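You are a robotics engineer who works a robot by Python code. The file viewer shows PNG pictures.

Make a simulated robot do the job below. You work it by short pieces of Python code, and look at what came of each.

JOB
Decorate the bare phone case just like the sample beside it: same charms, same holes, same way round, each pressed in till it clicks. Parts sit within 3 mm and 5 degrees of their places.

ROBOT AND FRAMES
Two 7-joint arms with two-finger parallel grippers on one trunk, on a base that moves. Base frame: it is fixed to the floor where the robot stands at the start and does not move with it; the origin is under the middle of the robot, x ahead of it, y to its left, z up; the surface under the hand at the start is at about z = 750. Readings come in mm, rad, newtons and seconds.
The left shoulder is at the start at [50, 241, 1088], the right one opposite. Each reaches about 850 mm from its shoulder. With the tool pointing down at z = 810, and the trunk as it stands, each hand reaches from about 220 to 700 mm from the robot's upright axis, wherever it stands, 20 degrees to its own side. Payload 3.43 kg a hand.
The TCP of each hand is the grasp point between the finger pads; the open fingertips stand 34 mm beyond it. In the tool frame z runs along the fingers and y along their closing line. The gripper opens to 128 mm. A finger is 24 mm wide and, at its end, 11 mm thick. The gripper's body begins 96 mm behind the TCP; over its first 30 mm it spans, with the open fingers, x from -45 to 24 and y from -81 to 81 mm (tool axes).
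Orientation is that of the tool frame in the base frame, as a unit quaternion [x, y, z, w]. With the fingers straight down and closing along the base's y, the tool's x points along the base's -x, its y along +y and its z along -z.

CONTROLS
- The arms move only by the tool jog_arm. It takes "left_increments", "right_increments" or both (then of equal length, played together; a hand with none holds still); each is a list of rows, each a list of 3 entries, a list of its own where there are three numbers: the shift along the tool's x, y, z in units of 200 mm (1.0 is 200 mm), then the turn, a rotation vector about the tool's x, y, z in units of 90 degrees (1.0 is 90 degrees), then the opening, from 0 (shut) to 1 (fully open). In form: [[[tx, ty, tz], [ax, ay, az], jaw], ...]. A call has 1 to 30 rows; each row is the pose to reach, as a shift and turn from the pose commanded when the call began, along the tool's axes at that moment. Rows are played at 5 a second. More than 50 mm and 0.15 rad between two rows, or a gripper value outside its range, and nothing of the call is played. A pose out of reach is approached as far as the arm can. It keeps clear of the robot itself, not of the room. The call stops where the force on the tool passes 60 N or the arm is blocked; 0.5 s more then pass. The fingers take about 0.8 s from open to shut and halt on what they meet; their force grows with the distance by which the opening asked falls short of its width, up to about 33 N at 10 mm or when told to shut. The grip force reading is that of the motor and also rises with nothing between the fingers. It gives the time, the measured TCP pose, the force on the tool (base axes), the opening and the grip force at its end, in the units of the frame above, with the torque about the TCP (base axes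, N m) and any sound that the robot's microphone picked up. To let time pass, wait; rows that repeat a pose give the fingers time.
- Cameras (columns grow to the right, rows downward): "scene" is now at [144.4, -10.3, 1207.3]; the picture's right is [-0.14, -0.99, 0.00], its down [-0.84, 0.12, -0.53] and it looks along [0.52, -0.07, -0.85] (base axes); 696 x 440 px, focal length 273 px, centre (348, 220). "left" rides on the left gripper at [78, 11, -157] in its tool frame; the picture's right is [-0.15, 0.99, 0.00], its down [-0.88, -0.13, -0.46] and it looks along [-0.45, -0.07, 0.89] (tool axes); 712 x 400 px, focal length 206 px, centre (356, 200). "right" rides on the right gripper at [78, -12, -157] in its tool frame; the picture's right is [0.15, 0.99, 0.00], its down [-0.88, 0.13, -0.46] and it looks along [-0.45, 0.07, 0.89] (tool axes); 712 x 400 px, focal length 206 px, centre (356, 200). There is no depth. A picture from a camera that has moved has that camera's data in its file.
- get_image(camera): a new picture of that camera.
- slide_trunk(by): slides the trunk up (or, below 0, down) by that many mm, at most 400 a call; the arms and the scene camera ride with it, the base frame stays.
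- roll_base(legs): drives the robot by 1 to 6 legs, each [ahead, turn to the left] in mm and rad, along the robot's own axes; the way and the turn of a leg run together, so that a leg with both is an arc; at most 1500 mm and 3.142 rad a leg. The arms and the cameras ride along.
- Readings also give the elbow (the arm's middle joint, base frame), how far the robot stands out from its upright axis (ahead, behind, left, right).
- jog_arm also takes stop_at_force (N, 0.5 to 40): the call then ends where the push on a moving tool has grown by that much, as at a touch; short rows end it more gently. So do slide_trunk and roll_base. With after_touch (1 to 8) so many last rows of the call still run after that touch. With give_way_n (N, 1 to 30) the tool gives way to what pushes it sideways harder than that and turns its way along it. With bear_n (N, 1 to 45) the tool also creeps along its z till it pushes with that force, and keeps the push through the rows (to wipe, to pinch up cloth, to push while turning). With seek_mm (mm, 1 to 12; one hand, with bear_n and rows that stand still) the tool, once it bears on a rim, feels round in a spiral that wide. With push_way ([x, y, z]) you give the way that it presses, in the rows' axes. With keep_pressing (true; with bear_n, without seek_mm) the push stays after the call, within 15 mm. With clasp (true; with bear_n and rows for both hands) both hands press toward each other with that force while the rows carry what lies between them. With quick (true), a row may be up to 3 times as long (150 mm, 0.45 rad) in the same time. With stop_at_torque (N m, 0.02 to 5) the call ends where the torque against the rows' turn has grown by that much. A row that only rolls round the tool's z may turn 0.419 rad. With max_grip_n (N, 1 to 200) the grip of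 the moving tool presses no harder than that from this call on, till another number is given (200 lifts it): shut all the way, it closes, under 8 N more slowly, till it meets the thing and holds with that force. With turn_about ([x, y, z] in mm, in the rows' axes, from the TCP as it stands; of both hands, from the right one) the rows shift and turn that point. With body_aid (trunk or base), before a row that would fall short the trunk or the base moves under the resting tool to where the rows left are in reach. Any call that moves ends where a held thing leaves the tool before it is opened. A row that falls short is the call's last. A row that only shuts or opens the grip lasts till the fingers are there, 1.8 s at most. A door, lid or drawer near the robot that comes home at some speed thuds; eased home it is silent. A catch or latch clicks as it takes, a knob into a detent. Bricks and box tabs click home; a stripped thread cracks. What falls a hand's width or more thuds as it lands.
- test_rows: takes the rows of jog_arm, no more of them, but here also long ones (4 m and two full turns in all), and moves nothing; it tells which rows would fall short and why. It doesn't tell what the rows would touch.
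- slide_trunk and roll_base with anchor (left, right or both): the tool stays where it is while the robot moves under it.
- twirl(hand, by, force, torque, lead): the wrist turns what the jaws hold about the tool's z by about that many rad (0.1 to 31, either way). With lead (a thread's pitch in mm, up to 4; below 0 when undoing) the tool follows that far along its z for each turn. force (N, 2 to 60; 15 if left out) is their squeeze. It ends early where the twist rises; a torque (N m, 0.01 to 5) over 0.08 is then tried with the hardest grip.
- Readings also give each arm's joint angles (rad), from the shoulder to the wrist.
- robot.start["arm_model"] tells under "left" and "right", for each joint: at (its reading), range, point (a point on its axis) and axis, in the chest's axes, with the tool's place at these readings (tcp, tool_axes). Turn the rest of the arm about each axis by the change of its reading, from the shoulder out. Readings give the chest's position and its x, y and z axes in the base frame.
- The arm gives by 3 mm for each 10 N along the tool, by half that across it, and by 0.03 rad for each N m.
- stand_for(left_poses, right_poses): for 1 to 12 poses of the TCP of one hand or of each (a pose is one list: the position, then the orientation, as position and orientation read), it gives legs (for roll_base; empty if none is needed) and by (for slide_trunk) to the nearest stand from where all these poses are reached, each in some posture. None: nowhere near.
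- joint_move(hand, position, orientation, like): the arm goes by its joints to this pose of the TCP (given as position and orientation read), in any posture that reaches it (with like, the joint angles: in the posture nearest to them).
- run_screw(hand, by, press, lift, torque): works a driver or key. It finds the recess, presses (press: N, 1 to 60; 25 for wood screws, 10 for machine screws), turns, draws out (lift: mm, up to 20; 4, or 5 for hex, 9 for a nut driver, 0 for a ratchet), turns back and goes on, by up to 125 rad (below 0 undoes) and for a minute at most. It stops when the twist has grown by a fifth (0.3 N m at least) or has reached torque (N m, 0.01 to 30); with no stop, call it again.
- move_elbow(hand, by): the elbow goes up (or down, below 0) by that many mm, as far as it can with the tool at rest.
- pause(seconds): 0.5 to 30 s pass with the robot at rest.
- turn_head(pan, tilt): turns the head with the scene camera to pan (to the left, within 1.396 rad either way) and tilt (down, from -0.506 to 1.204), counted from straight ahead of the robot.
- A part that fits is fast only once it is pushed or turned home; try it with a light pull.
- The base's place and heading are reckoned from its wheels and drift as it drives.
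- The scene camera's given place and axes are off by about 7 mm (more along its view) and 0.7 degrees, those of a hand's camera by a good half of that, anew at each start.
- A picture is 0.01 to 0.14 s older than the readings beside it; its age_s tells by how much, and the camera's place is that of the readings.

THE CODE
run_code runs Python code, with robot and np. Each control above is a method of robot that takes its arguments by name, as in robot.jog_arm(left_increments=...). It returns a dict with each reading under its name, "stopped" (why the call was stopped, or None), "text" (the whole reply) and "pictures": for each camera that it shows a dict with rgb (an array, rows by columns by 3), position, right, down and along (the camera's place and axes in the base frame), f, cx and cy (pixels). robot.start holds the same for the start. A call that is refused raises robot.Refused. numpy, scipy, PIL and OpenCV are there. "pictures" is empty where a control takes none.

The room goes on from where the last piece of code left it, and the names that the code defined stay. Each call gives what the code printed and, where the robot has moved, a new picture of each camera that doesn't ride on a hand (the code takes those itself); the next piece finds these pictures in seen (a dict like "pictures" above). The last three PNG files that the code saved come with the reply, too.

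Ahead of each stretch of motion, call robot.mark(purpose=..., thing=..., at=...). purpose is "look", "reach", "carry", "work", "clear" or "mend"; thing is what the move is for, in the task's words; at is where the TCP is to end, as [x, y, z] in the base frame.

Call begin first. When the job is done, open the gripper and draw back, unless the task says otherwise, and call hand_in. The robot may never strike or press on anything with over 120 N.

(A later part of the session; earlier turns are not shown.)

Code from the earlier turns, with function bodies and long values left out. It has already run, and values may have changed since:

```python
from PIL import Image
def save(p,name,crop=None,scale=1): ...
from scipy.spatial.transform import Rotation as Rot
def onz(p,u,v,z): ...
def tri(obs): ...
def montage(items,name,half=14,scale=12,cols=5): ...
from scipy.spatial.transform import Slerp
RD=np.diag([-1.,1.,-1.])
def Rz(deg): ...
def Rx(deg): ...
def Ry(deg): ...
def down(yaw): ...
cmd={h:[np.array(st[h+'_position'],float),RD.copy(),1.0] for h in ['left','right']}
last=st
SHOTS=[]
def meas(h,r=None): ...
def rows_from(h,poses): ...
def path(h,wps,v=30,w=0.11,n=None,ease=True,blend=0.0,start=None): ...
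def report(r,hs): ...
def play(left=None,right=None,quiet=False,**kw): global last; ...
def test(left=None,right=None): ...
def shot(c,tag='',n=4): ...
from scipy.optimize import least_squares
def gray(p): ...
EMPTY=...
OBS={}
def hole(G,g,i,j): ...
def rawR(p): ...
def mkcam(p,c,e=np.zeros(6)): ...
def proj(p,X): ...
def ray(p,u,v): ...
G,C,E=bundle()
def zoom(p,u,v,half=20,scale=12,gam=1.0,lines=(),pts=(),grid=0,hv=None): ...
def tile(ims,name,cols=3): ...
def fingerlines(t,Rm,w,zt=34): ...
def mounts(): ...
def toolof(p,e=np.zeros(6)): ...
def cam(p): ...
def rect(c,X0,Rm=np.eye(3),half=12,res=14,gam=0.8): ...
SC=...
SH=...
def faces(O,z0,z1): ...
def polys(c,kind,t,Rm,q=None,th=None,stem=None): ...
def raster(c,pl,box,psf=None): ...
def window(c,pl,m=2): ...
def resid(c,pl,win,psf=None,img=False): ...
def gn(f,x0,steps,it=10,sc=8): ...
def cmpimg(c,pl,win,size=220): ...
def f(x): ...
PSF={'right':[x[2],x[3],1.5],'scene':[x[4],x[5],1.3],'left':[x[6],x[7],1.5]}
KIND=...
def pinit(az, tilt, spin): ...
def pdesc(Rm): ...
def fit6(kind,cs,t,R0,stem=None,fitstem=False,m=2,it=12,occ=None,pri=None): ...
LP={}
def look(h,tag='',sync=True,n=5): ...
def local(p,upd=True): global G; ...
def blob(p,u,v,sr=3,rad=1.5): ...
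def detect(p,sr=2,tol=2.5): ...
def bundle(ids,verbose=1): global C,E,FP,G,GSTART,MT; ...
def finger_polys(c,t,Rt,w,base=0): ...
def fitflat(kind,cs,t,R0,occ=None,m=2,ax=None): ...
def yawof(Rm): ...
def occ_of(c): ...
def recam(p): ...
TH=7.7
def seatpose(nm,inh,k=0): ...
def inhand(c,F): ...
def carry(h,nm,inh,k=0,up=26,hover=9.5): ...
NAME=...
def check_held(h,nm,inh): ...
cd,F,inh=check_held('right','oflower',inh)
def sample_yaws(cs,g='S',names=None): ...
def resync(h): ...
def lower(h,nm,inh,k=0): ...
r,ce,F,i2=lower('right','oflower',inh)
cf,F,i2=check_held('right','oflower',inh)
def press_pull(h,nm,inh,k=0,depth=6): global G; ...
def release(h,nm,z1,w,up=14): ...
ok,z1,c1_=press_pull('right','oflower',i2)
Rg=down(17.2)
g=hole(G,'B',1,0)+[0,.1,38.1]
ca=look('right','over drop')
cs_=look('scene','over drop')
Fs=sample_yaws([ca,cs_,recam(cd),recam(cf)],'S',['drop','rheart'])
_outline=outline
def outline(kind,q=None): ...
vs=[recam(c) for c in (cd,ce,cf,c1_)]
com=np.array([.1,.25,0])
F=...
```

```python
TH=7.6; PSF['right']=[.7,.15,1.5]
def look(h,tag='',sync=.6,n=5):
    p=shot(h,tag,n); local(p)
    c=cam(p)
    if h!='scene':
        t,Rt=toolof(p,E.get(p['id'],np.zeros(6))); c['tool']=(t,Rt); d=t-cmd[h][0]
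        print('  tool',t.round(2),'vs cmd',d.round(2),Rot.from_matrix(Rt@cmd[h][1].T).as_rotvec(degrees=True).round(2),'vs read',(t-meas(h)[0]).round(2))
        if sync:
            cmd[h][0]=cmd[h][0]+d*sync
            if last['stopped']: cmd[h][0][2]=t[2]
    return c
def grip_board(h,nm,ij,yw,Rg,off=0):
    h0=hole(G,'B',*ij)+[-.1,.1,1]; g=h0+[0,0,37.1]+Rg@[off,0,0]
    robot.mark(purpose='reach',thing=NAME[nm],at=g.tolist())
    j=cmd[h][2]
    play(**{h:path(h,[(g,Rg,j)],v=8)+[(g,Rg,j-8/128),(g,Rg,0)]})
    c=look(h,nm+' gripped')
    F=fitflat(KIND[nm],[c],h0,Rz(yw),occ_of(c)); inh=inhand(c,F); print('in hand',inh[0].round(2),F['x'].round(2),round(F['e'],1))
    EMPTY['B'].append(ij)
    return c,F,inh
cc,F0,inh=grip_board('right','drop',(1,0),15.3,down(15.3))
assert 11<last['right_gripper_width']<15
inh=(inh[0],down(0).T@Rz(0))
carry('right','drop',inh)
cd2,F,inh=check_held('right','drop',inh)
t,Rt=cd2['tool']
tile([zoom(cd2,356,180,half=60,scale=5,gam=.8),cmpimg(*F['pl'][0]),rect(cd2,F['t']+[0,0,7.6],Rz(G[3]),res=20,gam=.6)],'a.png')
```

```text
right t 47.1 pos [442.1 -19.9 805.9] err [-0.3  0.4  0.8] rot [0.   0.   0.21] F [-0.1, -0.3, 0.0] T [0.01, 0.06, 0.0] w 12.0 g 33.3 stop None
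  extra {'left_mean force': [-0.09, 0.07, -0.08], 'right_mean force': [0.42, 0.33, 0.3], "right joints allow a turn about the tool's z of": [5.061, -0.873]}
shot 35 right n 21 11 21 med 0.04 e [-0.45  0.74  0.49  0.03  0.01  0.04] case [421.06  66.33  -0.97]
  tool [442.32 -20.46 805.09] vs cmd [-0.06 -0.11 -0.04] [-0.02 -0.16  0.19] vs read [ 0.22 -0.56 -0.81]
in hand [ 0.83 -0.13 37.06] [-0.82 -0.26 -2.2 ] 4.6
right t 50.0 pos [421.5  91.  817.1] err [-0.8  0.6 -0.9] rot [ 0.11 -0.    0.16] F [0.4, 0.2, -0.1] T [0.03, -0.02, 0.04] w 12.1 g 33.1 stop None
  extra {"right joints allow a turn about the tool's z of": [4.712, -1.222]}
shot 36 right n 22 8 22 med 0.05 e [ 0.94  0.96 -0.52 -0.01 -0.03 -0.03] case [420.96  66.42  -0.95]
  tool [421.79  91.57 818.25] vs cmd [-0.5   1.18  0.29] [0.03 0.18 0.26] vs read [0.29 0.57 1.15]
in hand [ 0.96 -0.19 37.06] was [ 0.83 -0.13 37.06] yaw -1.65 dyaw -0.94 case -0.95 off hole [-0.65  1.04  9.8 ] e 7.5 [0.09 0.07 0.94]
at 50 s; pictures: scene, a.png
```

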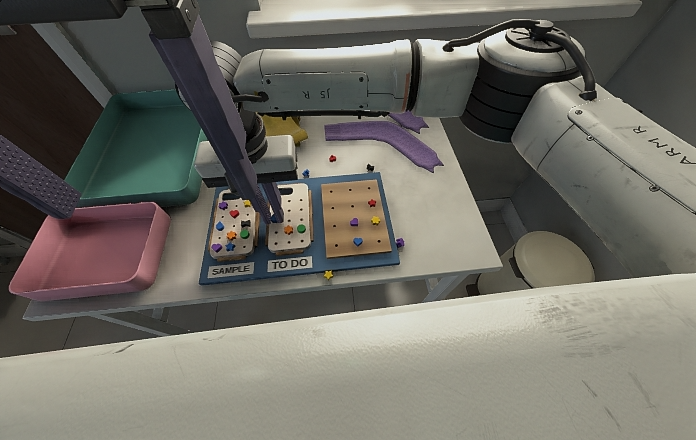

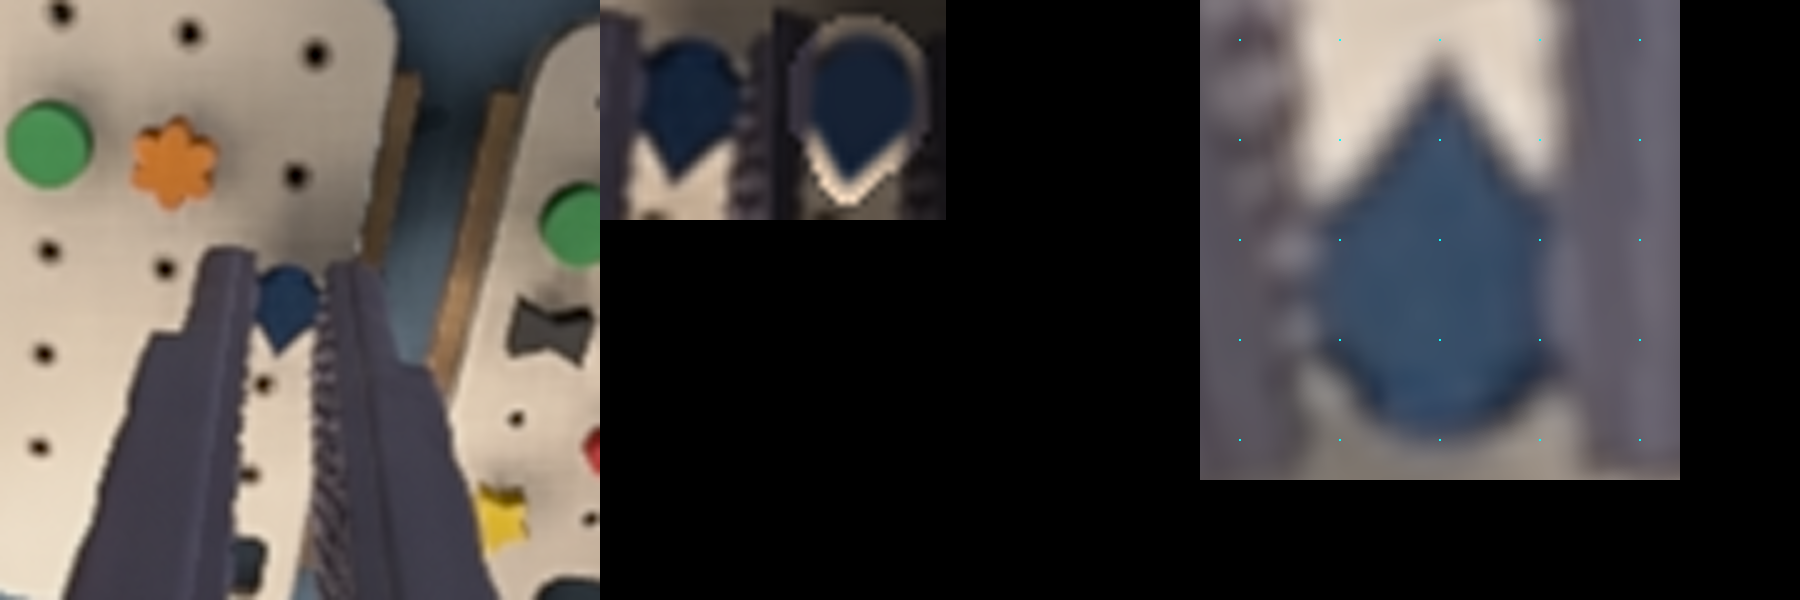

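```python
def lower(h,nm,inh,k=0):
    s,Rs=seatpose(nm,inh,k)
    robot.mark(purpose='work',thing=NAME[nm],at=s.tolist())
    r=play(**{h:[(s+[0,0,dz],Rs,0) for dz in (8,6.5,5,3.3,1.7)]},stop_at_force=6)
    c,F,i2=check_held(h,nm,inh)
    return r,c,F,i2
def press_pull(h,nm,inh,k=0,depth=5):
    global G
    s,_=seatpose(nm,inh,k); p0,R0,_=cmd[h]
    robot.mark(purpose='work',thing=NAME[nm],at=s.tolist())
    r=play(**{h:[(np.r_[p0[:2],s[2]-dz],R0,0) for dz in (0,depth*.35,depth*.7,depth)]})
    c1=look(h,nm+' pressed',sync=False); z1=c1['tool'][0][2]; print('HEARD',r.get('heard'),'z-seat',round(z1-s[2],2))
    if not r.get('heard'): return False,z1,c1
    Gk=G.copy()
    r=play(**{h:[(np.r_[p0[:2],z1+dz],R0,0) for dz in (-2,1,2.6)]})
    c2=look(h,nm+' pulled',sync=False); G=Gk
    a,b=OBS.get(c1['id'],{}),OBS.get(c2['id'],{})
    mv=lambda T:[np.linalg.norm(np.array(a[k])-b[k]) for k in a if k in b and (k[0]=='T')==T]
    print('pull: case px',np.round(mv(True),2),'others px',np.round(mv(False),2),'rose',round(c2['tool'][0][2]-z1,2))
    ok=len(mv(True))>0 and np.median(mv(True))<.25
    return ok,z1,c1
inh=(np.array([.55,-.15,37.06]),inh[1])
r,ce2,F,i2=lower('right','drop',inh)
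if not r['stopped'] and abs(yawof(F['R'])-G[3])<2:
    ok,z1,c1_=press_pull('right','drop',inh); print(ok)
```

```text
right t 51.3 pos [422.   89.1 810.5] err [ 0.1 -1.4  0.3] rot [ 0.11 -0.   -0.22] F [-0.2, -0.8, -0.3] T [0.01, 0.02, -0.03] w 12.1 g 32.7 stop None
  extra {"right joints allow a turn about the tool's z of": [4.712, -1.222]}
shot 37 right n 22 8 22 med 0.07 e [-0.84  0.18 -0.42 -0.04  0.11 -0.02] case [420.92  66.45  -0.92]
  tool [421.55  90.15 810.66] vs cmd [-0.36 -0.37  0.51] [ 0.01  0.17 -0.18] vs read [-0.45  1.05  0.16]
in hand [ 1.11 -0.05 37.06] was [ 0.55 -0.15 37.06] yaw -2.75 dyaw -1.62 case -0.92 off hole [-0.97 -0.3   2.21] e 6.5 [0.07 0.08 0.78]
right t 52.3 pos [421.5  90.7 808.6] err [-0.2  0.4  5.1] rot [ 0.11 -0.   -0.22] F [-1.8, -2.4, 12.9] T [-0.08, 0.06, 0.0] w 12.1 g 32.4 stop None
  extra {"right joints allow a turn about the tool's z of": [4.712, -1.222], 'heard': 'snap'}
shot 38 right n 22 8 22 med 0.08 e [ 0.25 -0.52 -0.27 -0.    0.03  0.03] case [420.92  66.52  -0.94]
  tool [421.7   90.48 808.84] vs cmd [0.   0.18 5.39] [ 0.04  0.01 -0.2 ] vs read [ 0.2  -0.22  0.24]
HEARD snap z-seat 0.39
right t 53.2 pos [421.8  90.4 810.2] err [ 0.1  0.1 -1.2] rot [ 0.11 -0.   -0.22] F [1.1, -0.5, -0.4] T [0.02, -0.01, 0.0] w 12.1 g 33.1 stop None
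  extra {"right joints allow a turn about the tool's z of": [4.712, -1.222]}
shot 39 right n 22 8 22 med 0.1 e [ 0.8   0.86 -0.73 -0.06 -0.03 -0.1 ] case [421.34  66.33  -0.94]
  tool [421.75  90.49 810.63] vs cmd [ 0.05  0.19 -0.81] [ 0.03  0.19 -0.18] vs read [-0.05  0.09  0.43]
pull: case px [0.2  0.13 0.04 0.16 0.08 0.06 0.02 0.15] others px [0.87 0.89 0.84 1.02 1.09 0.74 1.02 1.21 1.45 1.22 2.3  0.96 1.34 1.01] rose 1.79
True
at 53 s; pictures: scene
```

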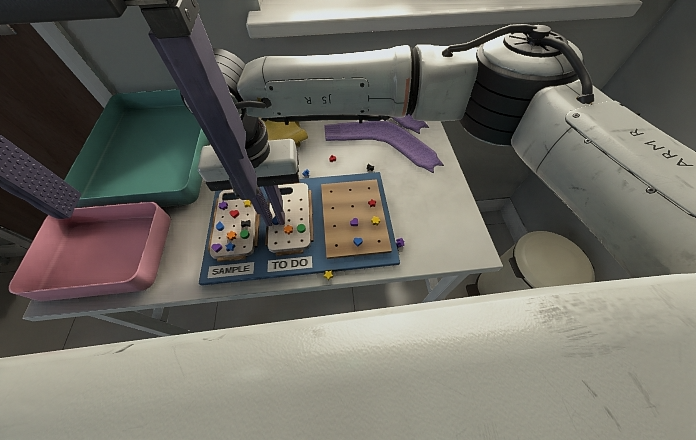

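```python
zd=z1
def good_views(X,ids):
    out=[]
    for i in ids:
        c=recam(SHOTS[i]);q=proj(c,X)
        if 15<q[0]<c['cx']*2-15 and 15<q[1]<300: out.append(c)
    return out
V={'ystar':[3,6,9,13,21,28,30,36,25],'pflower':[3,6,9,13,24,26,25,2],'bstar':[24,26,2,25,28],'bow':[3,33,35,14,2],'rheart':[3,24,26,14,25]}
ims=[]
LP['rheart']['R']=pinit(0,180,0);LP['rheart']['t']=np.array([587,-34,757.])
for nm,ids in V.items():
    cs=good_views(LP[nm]['t'],ids)
    F=fit6(KIND[nm],cs,LP[nm]['t']+[0,-.5,1],LP[nm]['R']);F=fit6(KIND[nm],cs,F['t'],F['R'],fitstem=nm in('bow','rheart','bstar')); LP[nm]=F
    print(nm,F['t'].round(1),pdesc(F['R']),round(F['e'],1),F['sd'].round(1),F['x'][6:].round(1))
    ims+=[cmpimg(*a,size=140) for a in F['pl'][:5]]+[Image.new('RGB',(10,10))]*max(0,5-len(cs))
tile(ims,'a.png',5)
ims=[rect(recam(SHOTS[i]),[312,2,759],half=22,res=8) for i in (6,9,21,28)]+[rect(recam(SHOTS[i]),[354,-135,759],half=22,res=8) for i in (2,3,9,24)]+[rect(recam(SHOTS[i]),[535,-125,759],half=22,res=8) for i in (2,3,33,14)]
tile(ims,'b.png',4)
```

```text
ystar [305.8   1.4 756.1] [-55.6   4.4  83.8] 8.1 [0.  0.  0.1 0.6 0.6 0.3] []
pflower [ 354.6 -137.8  754.8] [-103.5   40.1   33. ] 9.6 [0.  0.1 0.1 0.4 0.5 0.5] []
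bstar [549.2  27.8 755.1] [ 55.3  43.7 -35.9] 13.4 [0.2 0.1 0.2 0.8 0.8 0.7 0.2 0.3] [2.1 5.4]
bow [ 546.7 -113.9  755.3] [-32.4  90.1   4.8] 9.9 [0.2 0.1 0.2 0.8 1.1 0.5 0.1 0.2] [2.8 6.5]
rheart [591.1 -33.3 756.9] [ -8.  163.7 -18.2] 10.3 [0.2 0.1 0.2 0.9 1.2 0.9 0.2 0.5] [3.7 1.3]
at 53 s; pictures: a.png, b.png
```

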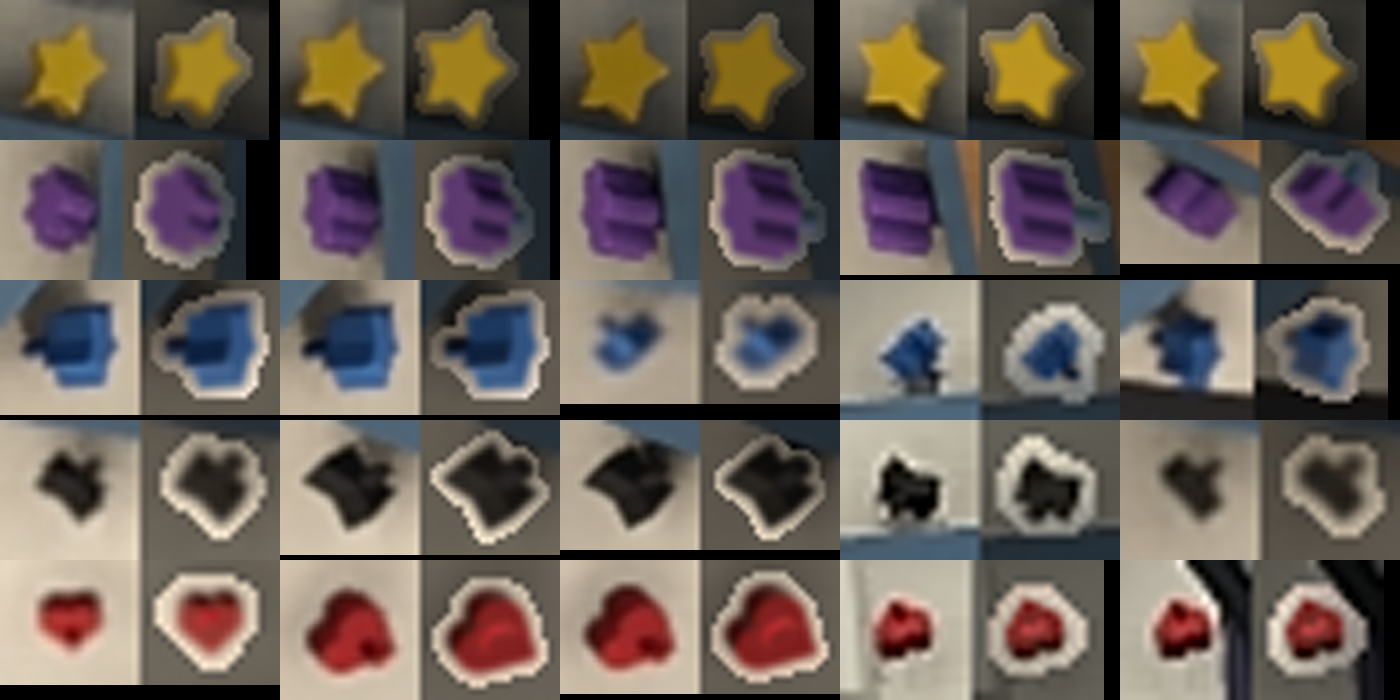

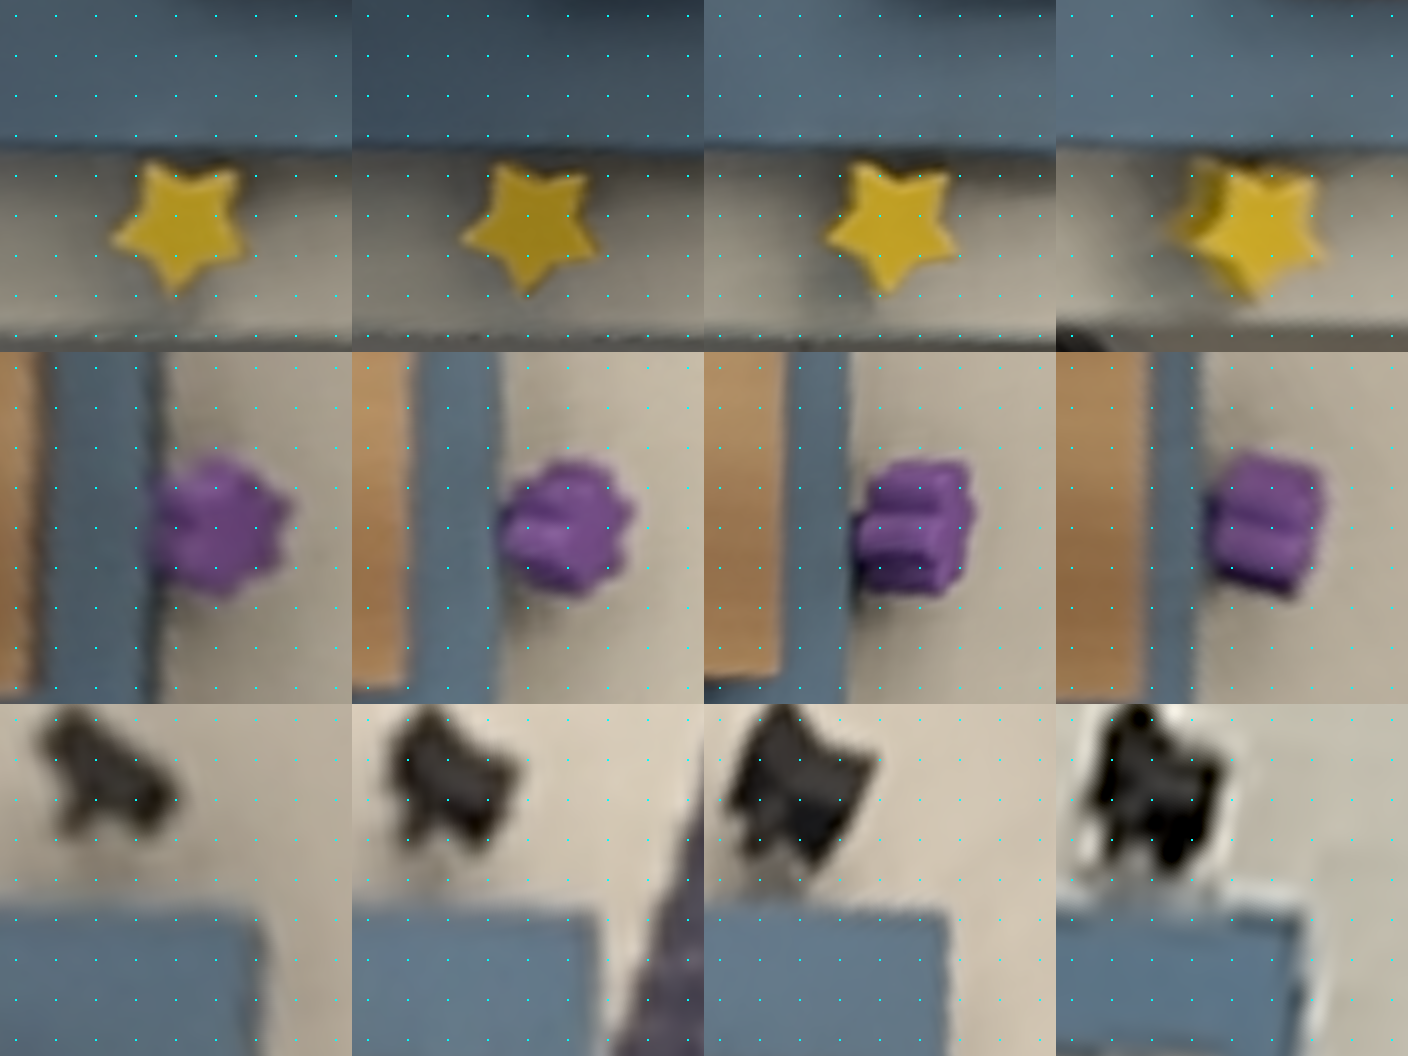

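```python
release('right','drop',zd,19)
def leanR(az,beta,camup=True):
    """tool leaning by beta toward azimuth az, closing line level; camera on the uphill side if camup"""
    return Rz(az)@Ry(beta)@(RD if camup else Rz(180)@RD)
Fp=LP['pflower']; az,tl=-103.5,41
Rg=leanR(az,tl); g=Fp['t']+Rg@[4.5,0,-(34.3+3.0)]
pre=g+Rg@[0,0,-22]
p0=cmd['right'][0]
wps=[(p0*.6+pre*.4+[0,0,40],Slerp([0,1],Rot.from_matrix([cmd['right'][1],Rg]))(.4).as_matrix(),21/128),(pre+Rg@[0,0,-22],Rg,23/128),(pre,Rg,23/128)]
rows=path('right',wps,w=.125,blend=1.5); print(len(rows)); tx=test(right=rows+[(g,Rg,.2)]); print(tx)
assert 'every row' in tx
robot.mark(purpose='reach',thing=NAME['pflower'],at=g.tolist())
play(right=rows)
ca=look('right','over pflower'); cs_=look('scene','over pflower')
sample_yaws([cs_],'T',['oflower','drop']);sample_yaws([cs_],'S',['oflower','drop'])
F=fit6('flower',[ca]+good_views(Fp['t'],[9,24,26,3]),Fp['t'],Fp['R']); print(F['t'].round(2),pdesc(F['R']),F['e'],F['sd'].round(2))
tile([zoom(ca,356,160,half=178,hv=100,scale=4,gam=.8)],'a.png');tile([cmpimg(*a) for a in F['pl']],'b.png')
```

```text
right t 55.1 pos [422.7  89.9 823.4] err [ 1.  -0.4  0.6] rot [ 0.11 -0.   -0.22] F [-0.3, -0.2, -1.0] T [0.02, -0.01, 0.02] w 19.2 g 0.1 stop None
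  extra {"right joints allow a turn about the tool's z of": [4.712, -1.222]}
21
every row is in reach
right t 59.7 pos [ 345.2 -172.2  801.8] err [-1.1  0.1 -0.7] rot [-0.07  0.11  0.01] F [0.4, -0.8, -0.4] T [-0.01, 0.0, -0.02] w 22.3 g 0.1 stop None
  extra {"right joints allow a turn about the tool's z of": [3.665, -2.269]}
shot 40 right n 16 8 16 med 0.09 e [ 0.34 -0.58 -0.94 -0.05 -0.02  0.05] case [420.99  66.27  -0.97]
  tool [ 345.99 -172.25  802.19] vs cmd [-0.32  0.07 -0.33] [-0.02  0.05 -0.12] vs read [ 0.79 -0.05  0.39]
shot 41 scene n 26 12 26 med 0.06 e [-0.13 -0.12  0.09  0.    0.    0.01] case [420.82  66.43  -1.02]
T oflower rel yaw 0.03 +- 0.93 xy [0.48 0.07] e 8.6
T drop rel yaw -2.14 +- 1.48 xy [0.13 0.22] e 8.9
S drop rel yaw -0.09 +- 1.47 xy [0.29 0.53] e 8.7
[ 354.54 -137.76  754.88] [-102.6   41.    32. ] 8.844371718269741 [0.06 0.09 0.15 0.58 0.66 0.58]
at 60 s; pictures: scene, a.png, b.png
```

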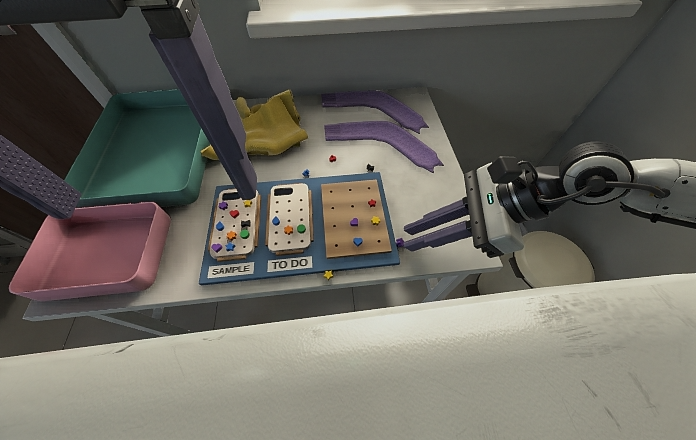

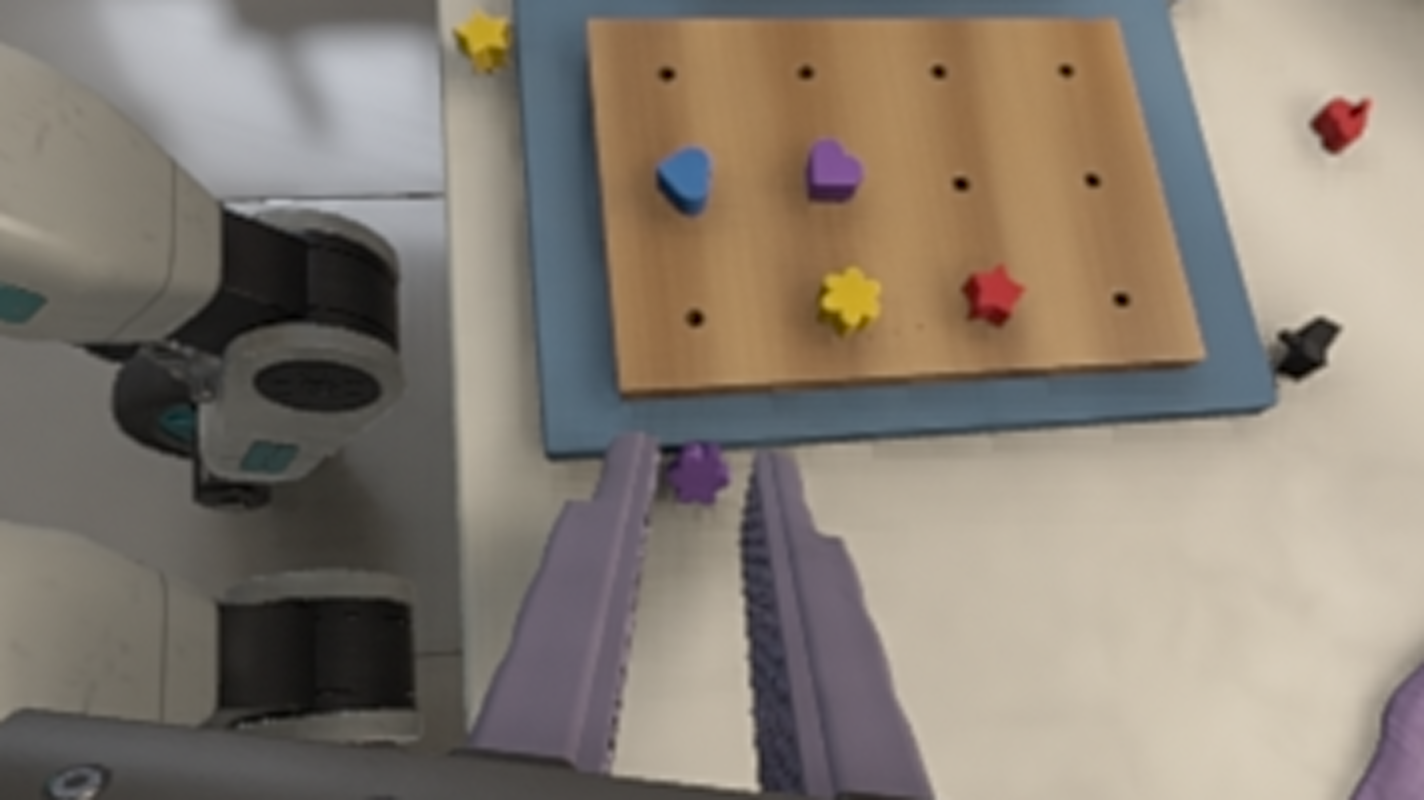

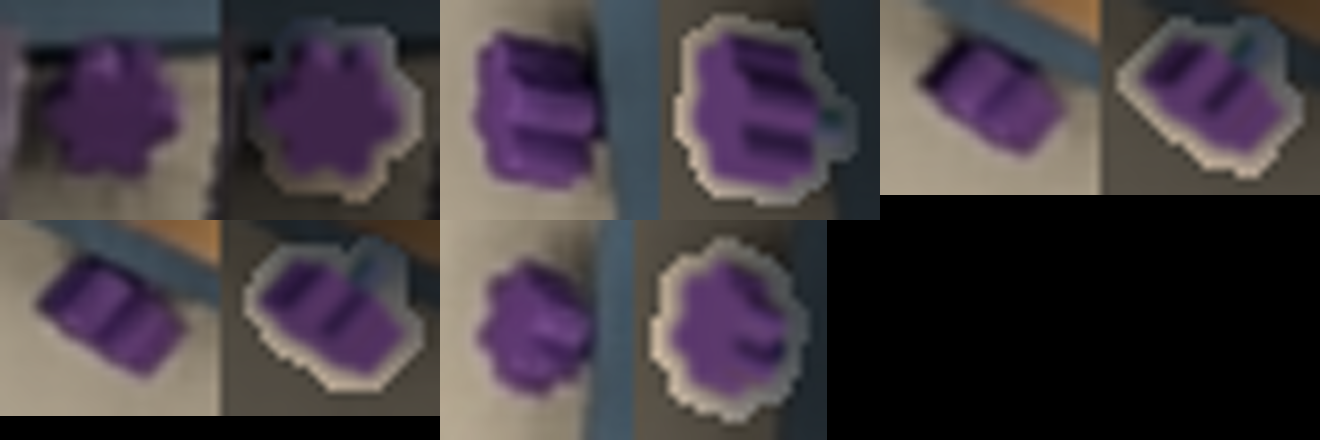

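```python
LP['pflower']=F
Rg=leanR(-102.3,42); g=F['t']+Rg@[4.5,0,-(34.3+2.7)]; j=cmd['right'][2]
robot.mark(purpose='reach',thing=NAME['pflower'],at=g.tolist())
r=play(right=path('right',[(g,Rg,j)],v=6),stop_at_force=4)
cb=look('right','at pflower'); t,Rt=cb['tool']; print(Rt.T@(F['t']-t))
F1=fitflat('flower',[cb],F['t'],F['R'],occ_of(cb)); print(F1['x'],inhand(cb,F1)[0])
tile([zoom(cb,355,185,half=30,scale=10,gam=.7),cmpimg(*F1['pl'][0])],'a.png')
```

```text
right t 61.4 pos [ 350.8 -159.4  785. ] err [ 0.8 -0.7 -0.4] rot [0.08 0.08 0.08] F [0.1, 1.4, -0.3] T [0.0, 0.05, 0.0] w 22.3 g 0.0 stop None
  extra {"right joints allow a turn about the tool's z of": [3.665, -2.269]}
shot 42 right n 16 8 16 med 0.05 e [-0.91 -0.27 -0.47 -0.04 -0.01  0.1 ] case [420.98  66.38  -0.98]
  tool [ 350.64 -159.42  785.11] vs cmd [ 0.66 -0.74 -0.28] [0.06 0.08 0.11] vs read [-0.16 -0.02  0.11]
[-3.90885581 -0.7160668  37.18065734]
[ 0.1394956  -0.25666613 -1.71396526] [-4.1623882  -0.86112965 37.17683324]
at 61 s; pictures: scene, a.png
```

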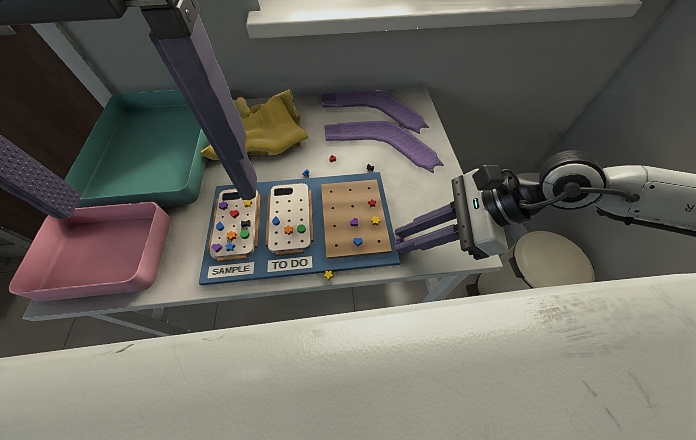

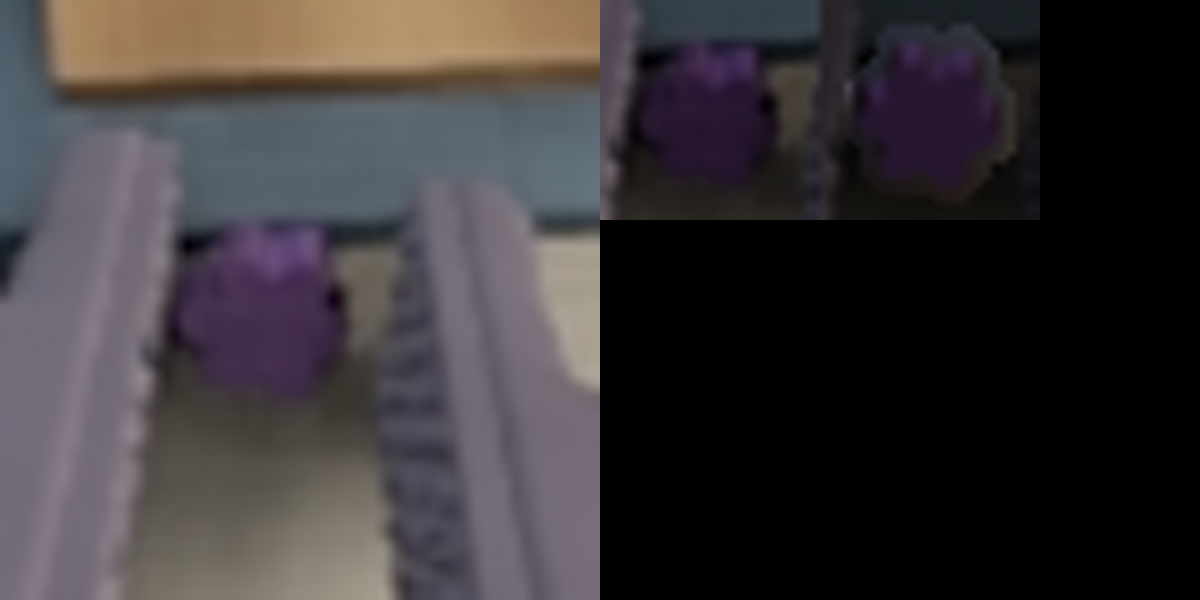

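```python
g=cmd['right'][0]+Rg@[0,-.6,0]
r=play(right=[(g,Rg,j),(g,Rg,15/128),(g,Rg,0)])
cc=look('right','pflower gripped')
F1=fitflat('flower',[cc],F['t'],F['R'],occ_of(cc)); inh=inhand(cc,F1); print(F1['x'],inh[0],pdesc(RD@inh[1]))
tile([zoom(cc,355,185,half=30,scale=10,gam=.6),cmpimg(*F1['pl'][0])],'a.png')
```

```text
right t 62.9 pos [ 350.3 -159.1  785.2] err [ 0.5 -0.1 -0. ] rot [-0.07  0.09  0.07] F [0.4, 0.5, 0.0] T [0.02, 0.02, -0.01] w 16.4 g 31.6 stop None
  extra {'left_mean force': [-0.08, -0.46, 0.35], 'right_mean force': [0.04, 0.28, -0.23], "right joints allow a turn about the tool's z of": [3.665, -2.269]}
shot 43 right n 16 8 16 med 0.07 e [ 0.66 -1.03 -0.34 -0.05 -0.03  0.08] case [420.94  66.29  -1.04]
  tool [ 349.55 -159.21  784.81] vs cmd [-0.24 -0.21 -0.41] [0.02 0.07 0.09] vs read [-0.75 -0.11 -0.39]
[ 0.26792683 -1.91077138 -3.48648287] [-4.89801089 -1.107561   36.96572674] [-162.8    1.1 -168.9]
at 63 s; pictures: scene, a.png
```

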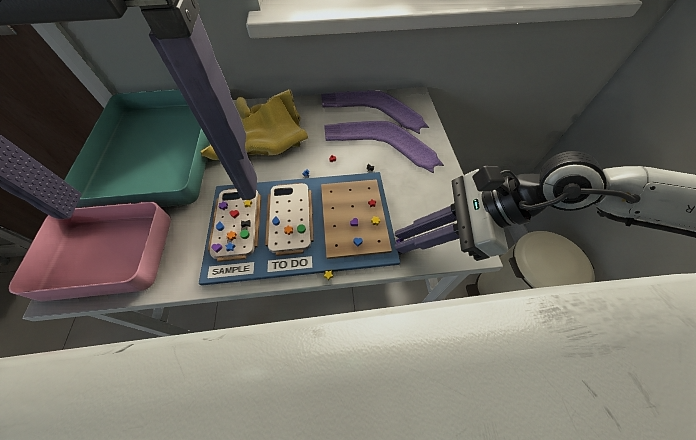

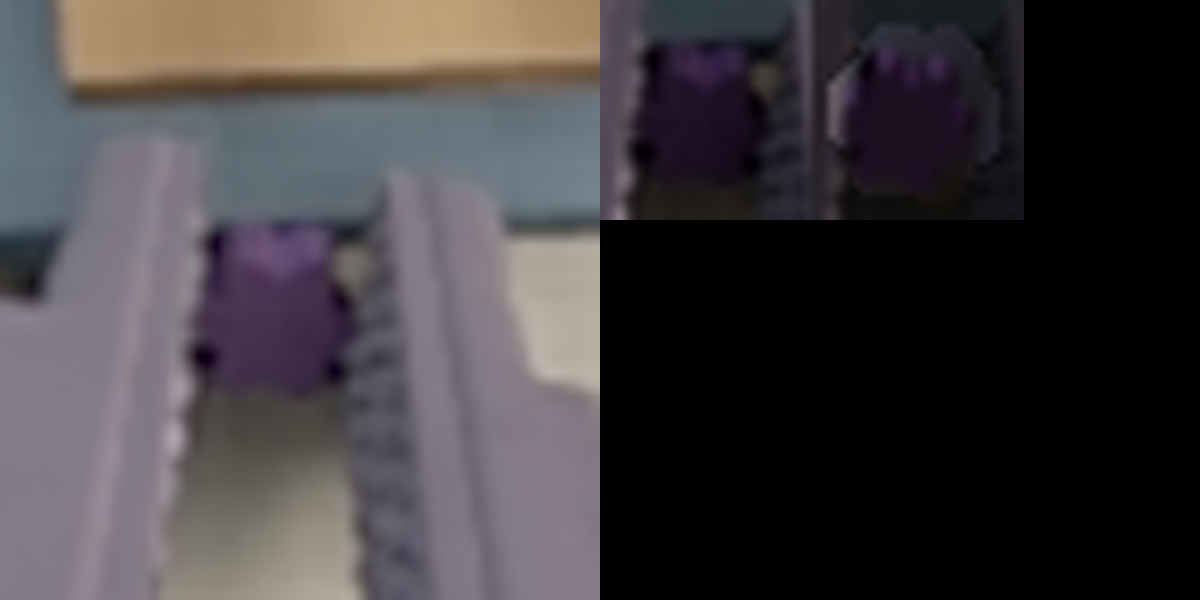

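```python
inh=(np.array([-4.2,-.1,37.0]),RD.T@Rz(30)); k=-60
s,Rs=seatpose('pflower',inh,k); p0,R0,_=cmd['right']
def slerp(A,B,t): return Slerp([0,1],Rot.from_matrix([A,B]))(t).as_matrix()
first=[(p0+[0,-1.5,3],R0,0),(p0+[0,-3,11],R0,0)]
rows=first+path('right',[(p0+[0,0,40],slerp(R0,Rs,.12),0),(s+[0,0,30],Rs,0),(s+[0,0,14.5],Rs,0)],v=30,blend=.6,start=first[-1])+[(s+[0,0,9.5],Rs,0)]
tx=test(right=rows);print(len(rows),tx);assert 'every row' in tx
robot.mark(purpose='carry',thing=NAME['pflower'],at=(s+[0,0,9.5]).tolist())
play(right=rows)
cd3,F,i2=check_held('right','pflower',inh)
sample_yaws([cd3],'T',['oflower','drop']);sample_yaws([cd3],'S')
tile([zoom(cd3,356,180,half=60,scale=5,gam=.8),rect(cd3,F['t']+[0,0,7.6],Rz(G[3]),res=20,gam=.6),cmpimg(*F['pl'][0]),rect(cd3,hole(G,'T',2,0)+[0,0,7.6],Rz(G[3]),res=20,gam=.6)],'a.png',2)
```

```text
18 every row is in reach
right t 66.8 pos [468.9  93.4 819.2] err [ 0.4 -0.2  1.3] rot [-0.   -0.16 -0.1 ] F [-0.9, -0.2, -0.9] T [0.02, -0.02, -0.02] w 16.4 g 31.4 stop None
  extra {"right joints allow a turn about the tool's z of": [3.316, -2.618]}
shot 44 right n 13 7 13 med 0.07 e [ 1.45 -0.8   0.34 -0.   -0.01 -0.03] case [420.83  66.24  -0.93]
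  tool [468.27  93.68 819.15] vs cmd [-0.19  0.1   1.26] [-0.08 -0.02 -0.01] vs read [-0.63  0.28 -0.05]
in hand [-3.63 -0.01 37.  ] was [-4.2 -0.1 37. ] yaw -59.27 dyaw 1.78 case -0.93 off hole [ 0.08  0.57 10.76] e 8.4 [0.07 0.07 0.62]
T oflower rel yaw 0.17 +- 0.78 xy [-0.29 -0.41] e 7.2
T drop rel yaw 0.75 +- 0.68 xy [-0.6  -0.17] e 5.9
S pflower rel yaw 0.28 +- 0.39 xy [-0.09  0.23] e 5.6
S ystar rel yaw -0.1 +- 0.65 xy [-0.15  0.17] e 7.4
S rheart rel yaw 0.76 +- 0.75 xy [-0.31  0.01] e 5.8
S drop rel yaw -0.99 +- 0.5 xy [-0.53  0.11] e 5.4
S bow rel yaw 0.75 +- 0.44 xy [-0.47 -0.19] e 5.4
S oflower rel yaw 0.34 +- 0.46 xy [-0.1   0.01] e 4.8
S pheart rel yaw 0.82 +- 0.7 xy [-0.37  0.1 ] e 4.6
S bstar rel yaw 0.21 +- 0.5 xy [-0.22  0.12] e 6.2
at 67 s; pictures: scene, a.png
```

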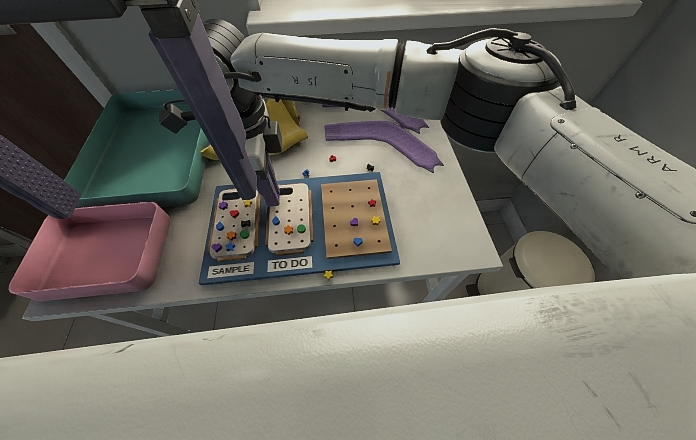

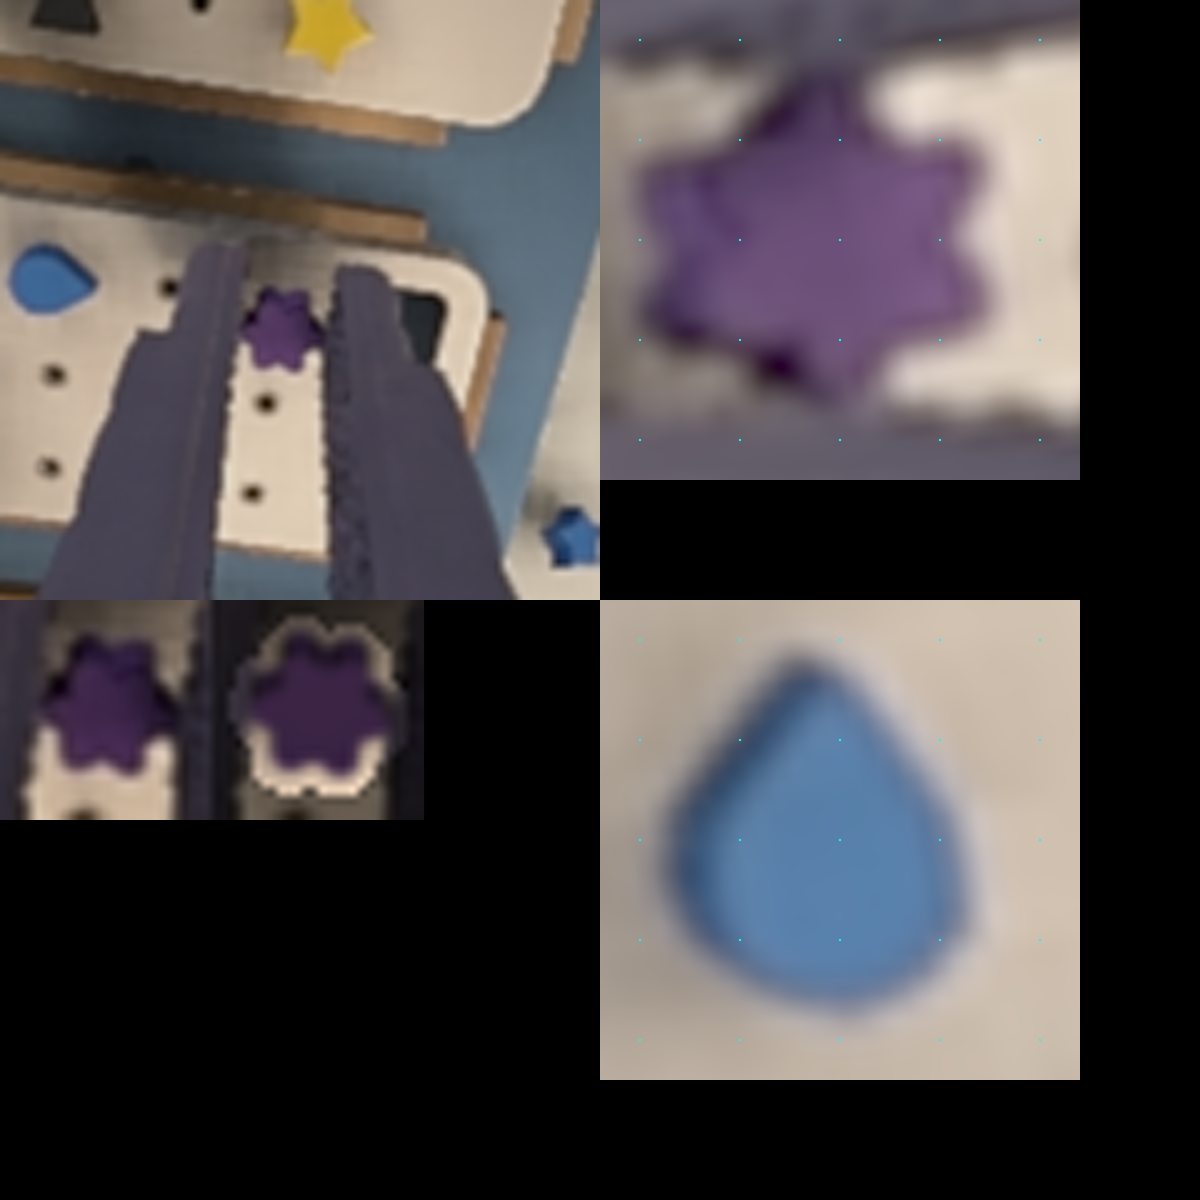

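```python
inh=(np.array([-3.85,-.05,37.0]),RD.T@Rz(31.5))
def symerr(y,sym): return (y-G[3]+sym/2)%sym-sym/2
r,ce3,F,i2=lower('right','pflower',inh,k)
if not r['stopped'] and abs(symerr(yawof(F['R']),60))<2:
    ok,z1,c1_=press_pull('right','pflower',inh,k); print(ok)
```

```text
right t 68.2 pos [468.3  91.9 810.3] err [-0.  -1.4  0.2] rot [-0.   -0.16  0.  ] F [0.6, 0.2, 1.6] T [-0.01, -0.02, 0.0] w 16.4 g 31.5 stop None
  extra {"right joints allow a turn about the tool's z of": [3.316, -2.618]}
shot 45 right n 14 8 14 med 0.09 e [ 0.37 -0.01 -0.04  0.05 -0.01 -0.03] case [420.54  66.16  -0.99]
  tool [468.04  92.47 809.89] vs cmd [-0.3  -0.8  -0.21] [ 0.07 -0.07  0.06] vs read [-0.26  0.57 -0.41]
in hand [-3.51 -0.06 37.  ] was [-3.85 -0.05 37.  ] yaw -60.26 dyaw 0.62 case -0.99 off hole [ 0.02 -0.29  1.49] e 8.6 [0.09 0.09 0.93]
right t 69.0 pos [469.2  93.4 809.2] err [1.  0.6 5.8] rot [-0.01 -0.32  0.  ] F [-0.8, -1.8, 9.9] T [-0.12, -0.01, 0.01] w 16.3 g 30.8 stop None
  extra {"right joints allow a turn about the tool's z of": [3.316, -2.618], 'heard': 'snap'}
shot 46 right n 14 8 14 med 0.08 e [ 0.89  0.26  0.25  0.04 -0.03  0.02] case [420.61  66.16  -0.95]
  tool [467.97  93.05 808.81] vs cmd [-0.19  0.26  5.41] [-0.   -0.33  0.13] vs read [-1.23 -0.35 -0.39]
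HEARD snap z-seat 0.41
right t 70.0 pos [468.1  93.1 811.2] err [-0.1  0.3 -0.2] rot [-0.   -0.16  0.17] F [0.6, -0.2, -0.6] T [-0.01, -0.02, 0.0] w 16.3 g 30.8 stop None
  extra {"right joints allow a turn about the tool's z of": [3.316, -2.618]}
shot 47 right n 14 8 11 med 0.23 e [-0.47 -1.95 -0.81  0.43  0.   -0.08] case [419.92  66.03  -0.58]
  tool [467.97  93.42 810.18] vs cmd [-0.19  0.63 -1.23] [ 0.39 -0.08  0.1 ] vs read [-0.13  0.32 -1.02]
pull: case px [0.2  0.06 0.04 0.26 0.24 0.14] others px [0.92 1.34 0.45 1.43 1.69] rose 1.37
True
at 70 s; pictures: scene
```

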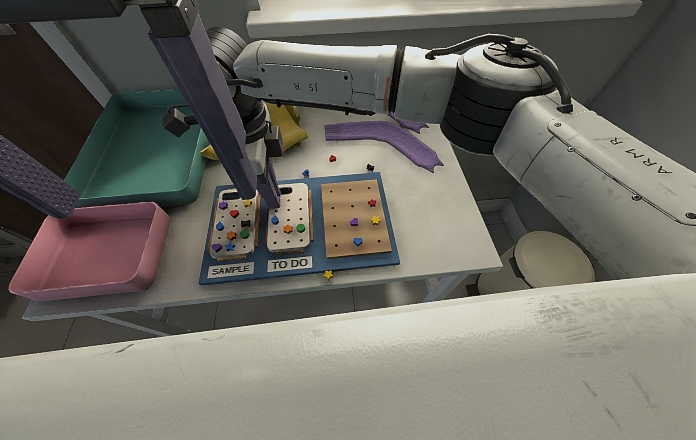

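```python
zpf=z1
AM=robot.start['arm_model']
def fk(h,q,chest=None):
    m=AM[h]; chest=np.array([-1,.8,1086.4]) if chest is None else chest
    Rm=np.eye(3);t=np.zeros(3);pts=[]
    for i in range(7):
        p=np.array(m['point'][i]);pts.append(Rm@p+t+chest)
        Ri=Rot.from_rotvec(np.array(m['axis'][i])*(q[i]-m['at'][i])).as_matrix()
        t=Rm@(p-Ri@p)+t;Rm=Rm@Ri
    return Rm@np.array(m['tcp'])+t+chest,Rm@np.array(m['tool_axes']).T,np.array(pts)
def ik(h,p,Rm,q0):
    lo,hi=np.array(AM[h]['range']).T; q0=np.clip(q0,lo+.01,hi-.01)
    def f(q):
        t,Rq,_=fk(h,q); return np.r_[t-p,200*Rot.from_matrix(Rq@Rm.T).as_rotvec(),.5*(q-q0)]
    s=least_squares(f,q0,bounds=(lo,hi)); return s.x,np.linalg.norm(s.fun[:6])
def ikpath(h,rows,show=4):
    q=np.array(last[h+'_joint angles'])
    for i,(p,Rm,_) in enumerate(rows):
        q,e=ik(h,p,Rm,q)
        if i%show==0 or i==len(rows)-1 or e>1: P=fk(h,q)[2]; print(i,q.round(2),round(e,1),'elbow',P[3].round(),'wrist',P[5].round())
def corner_grasp(t,az,tilt,beta,a,h0,camup):
    Rc=Rz(az)@Ry(tilt); Rg=leanR(az,beta,camup); cor=t+Rc@[-a,0,h0]
    return cor-Rg@[12 if camup else -12,0,34.3],Rg
Fb=fit6('star',good_views(LP['bstar']['t'],[24,26,2,41,44,45]),LP['bstar']['t'],LP['bstar']['R']); print(Fb['t'].round(2),pdesc(Fb['R']),Fb['sd'].round(2)); LP['bstar']=Fb
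az=pdesc(Fb['R'])[0]
for h,beta,camup,ups in [('right',0,False,[-144]),('right',6,False,[-144]),('left',14,True,[144,-144]),('left',14,False,[144])]:
    g,Rg=corner_grasp(Fb['t'],az,45,beta,4.5,1.5,camup); Rc=pinit(az,45,180); ih=(Rg.T@(Fb['t']-g),Rg.T@Rc)
    for k in ups:
        s,Rs=seatpose('bstar',ih,k)
        pre=[(cmd[h][0]*.5+g*.5+[0,0,40],down(120),.2)] if (h=='left' and not camup) else []
        print(h,beta,camup,k,g.round(),s.round(),test(**{h:pre+[(g+[0,0,30],Rg,.2),(g,Rg,.2),(g+[0,0,50],Rg,.2),(s+[0,0,30],Rs,.2),(s,Rs,.2)]}))
Fw=LP['bow']; g,Rg=corner_grasp(Fw['t'],-34,90,18,2.6,0,False); ih=(Rg.T@(Fw['t']-g),Rg.T@pinit(-34,90,180))
for k in (-90,-120):
    Rs=Rz(k)@ih[1].T; s=hole(G,'B',0,2)-Rs@ih[0]
    print('bow',k,g.round(),s.round(),test(right=[(g+[0,0,50],Rg,.2),(g,Rg,.2),(g+[0,0,50],Rg,.2),(s+[0,0,30],Rs,.2),(s,Rs,.2)]))
```

```text
[549.21  27.86 755.19] [ 55.5  43.4 -35.4] [0.08 0.05 0.11 0.59 0.56 0.49]
right 0 False -144 [555.  36. 794.] [357.  55. 806.] every row is in reach
right 6 False -144 [557.  39. 792.] [360.  57. 807.] every row is in reach
left 14 True 144 [559.  43. 790.] [364.  74. 808.] left hand would fall short: row 1, 2, 3, 4 (row 1: the arm would meet the other arm; short by 271.0 mm and 0.698 rad; another posture of the arm reaches the last pose; with body_aid the robot looks for a place from which the rows are in reach)
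left 14 True -144 [559.  43. 790.] [364.  60. 808.] left hand would fall short: row 1, 2, 3, 4 (row 1: the arm would meet the other arm; short by 271.0 mm and 0.698 rad; another posture of the arm reaches the last pose; with body_aid the robot looks for a place from which the rows are in reach)
left 14 False 144 [559.  43. 790.] [364.  74. 808.] left hand would fall short: row 1, 2, 3, 4, 5, 6 (row 1: the arm would meet the other arm; short by 97.0 mm and 1.134 rad; another posture of the arm reaches the last pose; with body_aid the robot looks for a place from which the rows are in reach)
bow -90 [ 565. -126.  787.] [ 483. -133.  789.] every row is in reach
bow -120 [ 565. -126.  787.] [ 467. -128.  789.] every row is in reach
at 70 s; pictures: scene
```

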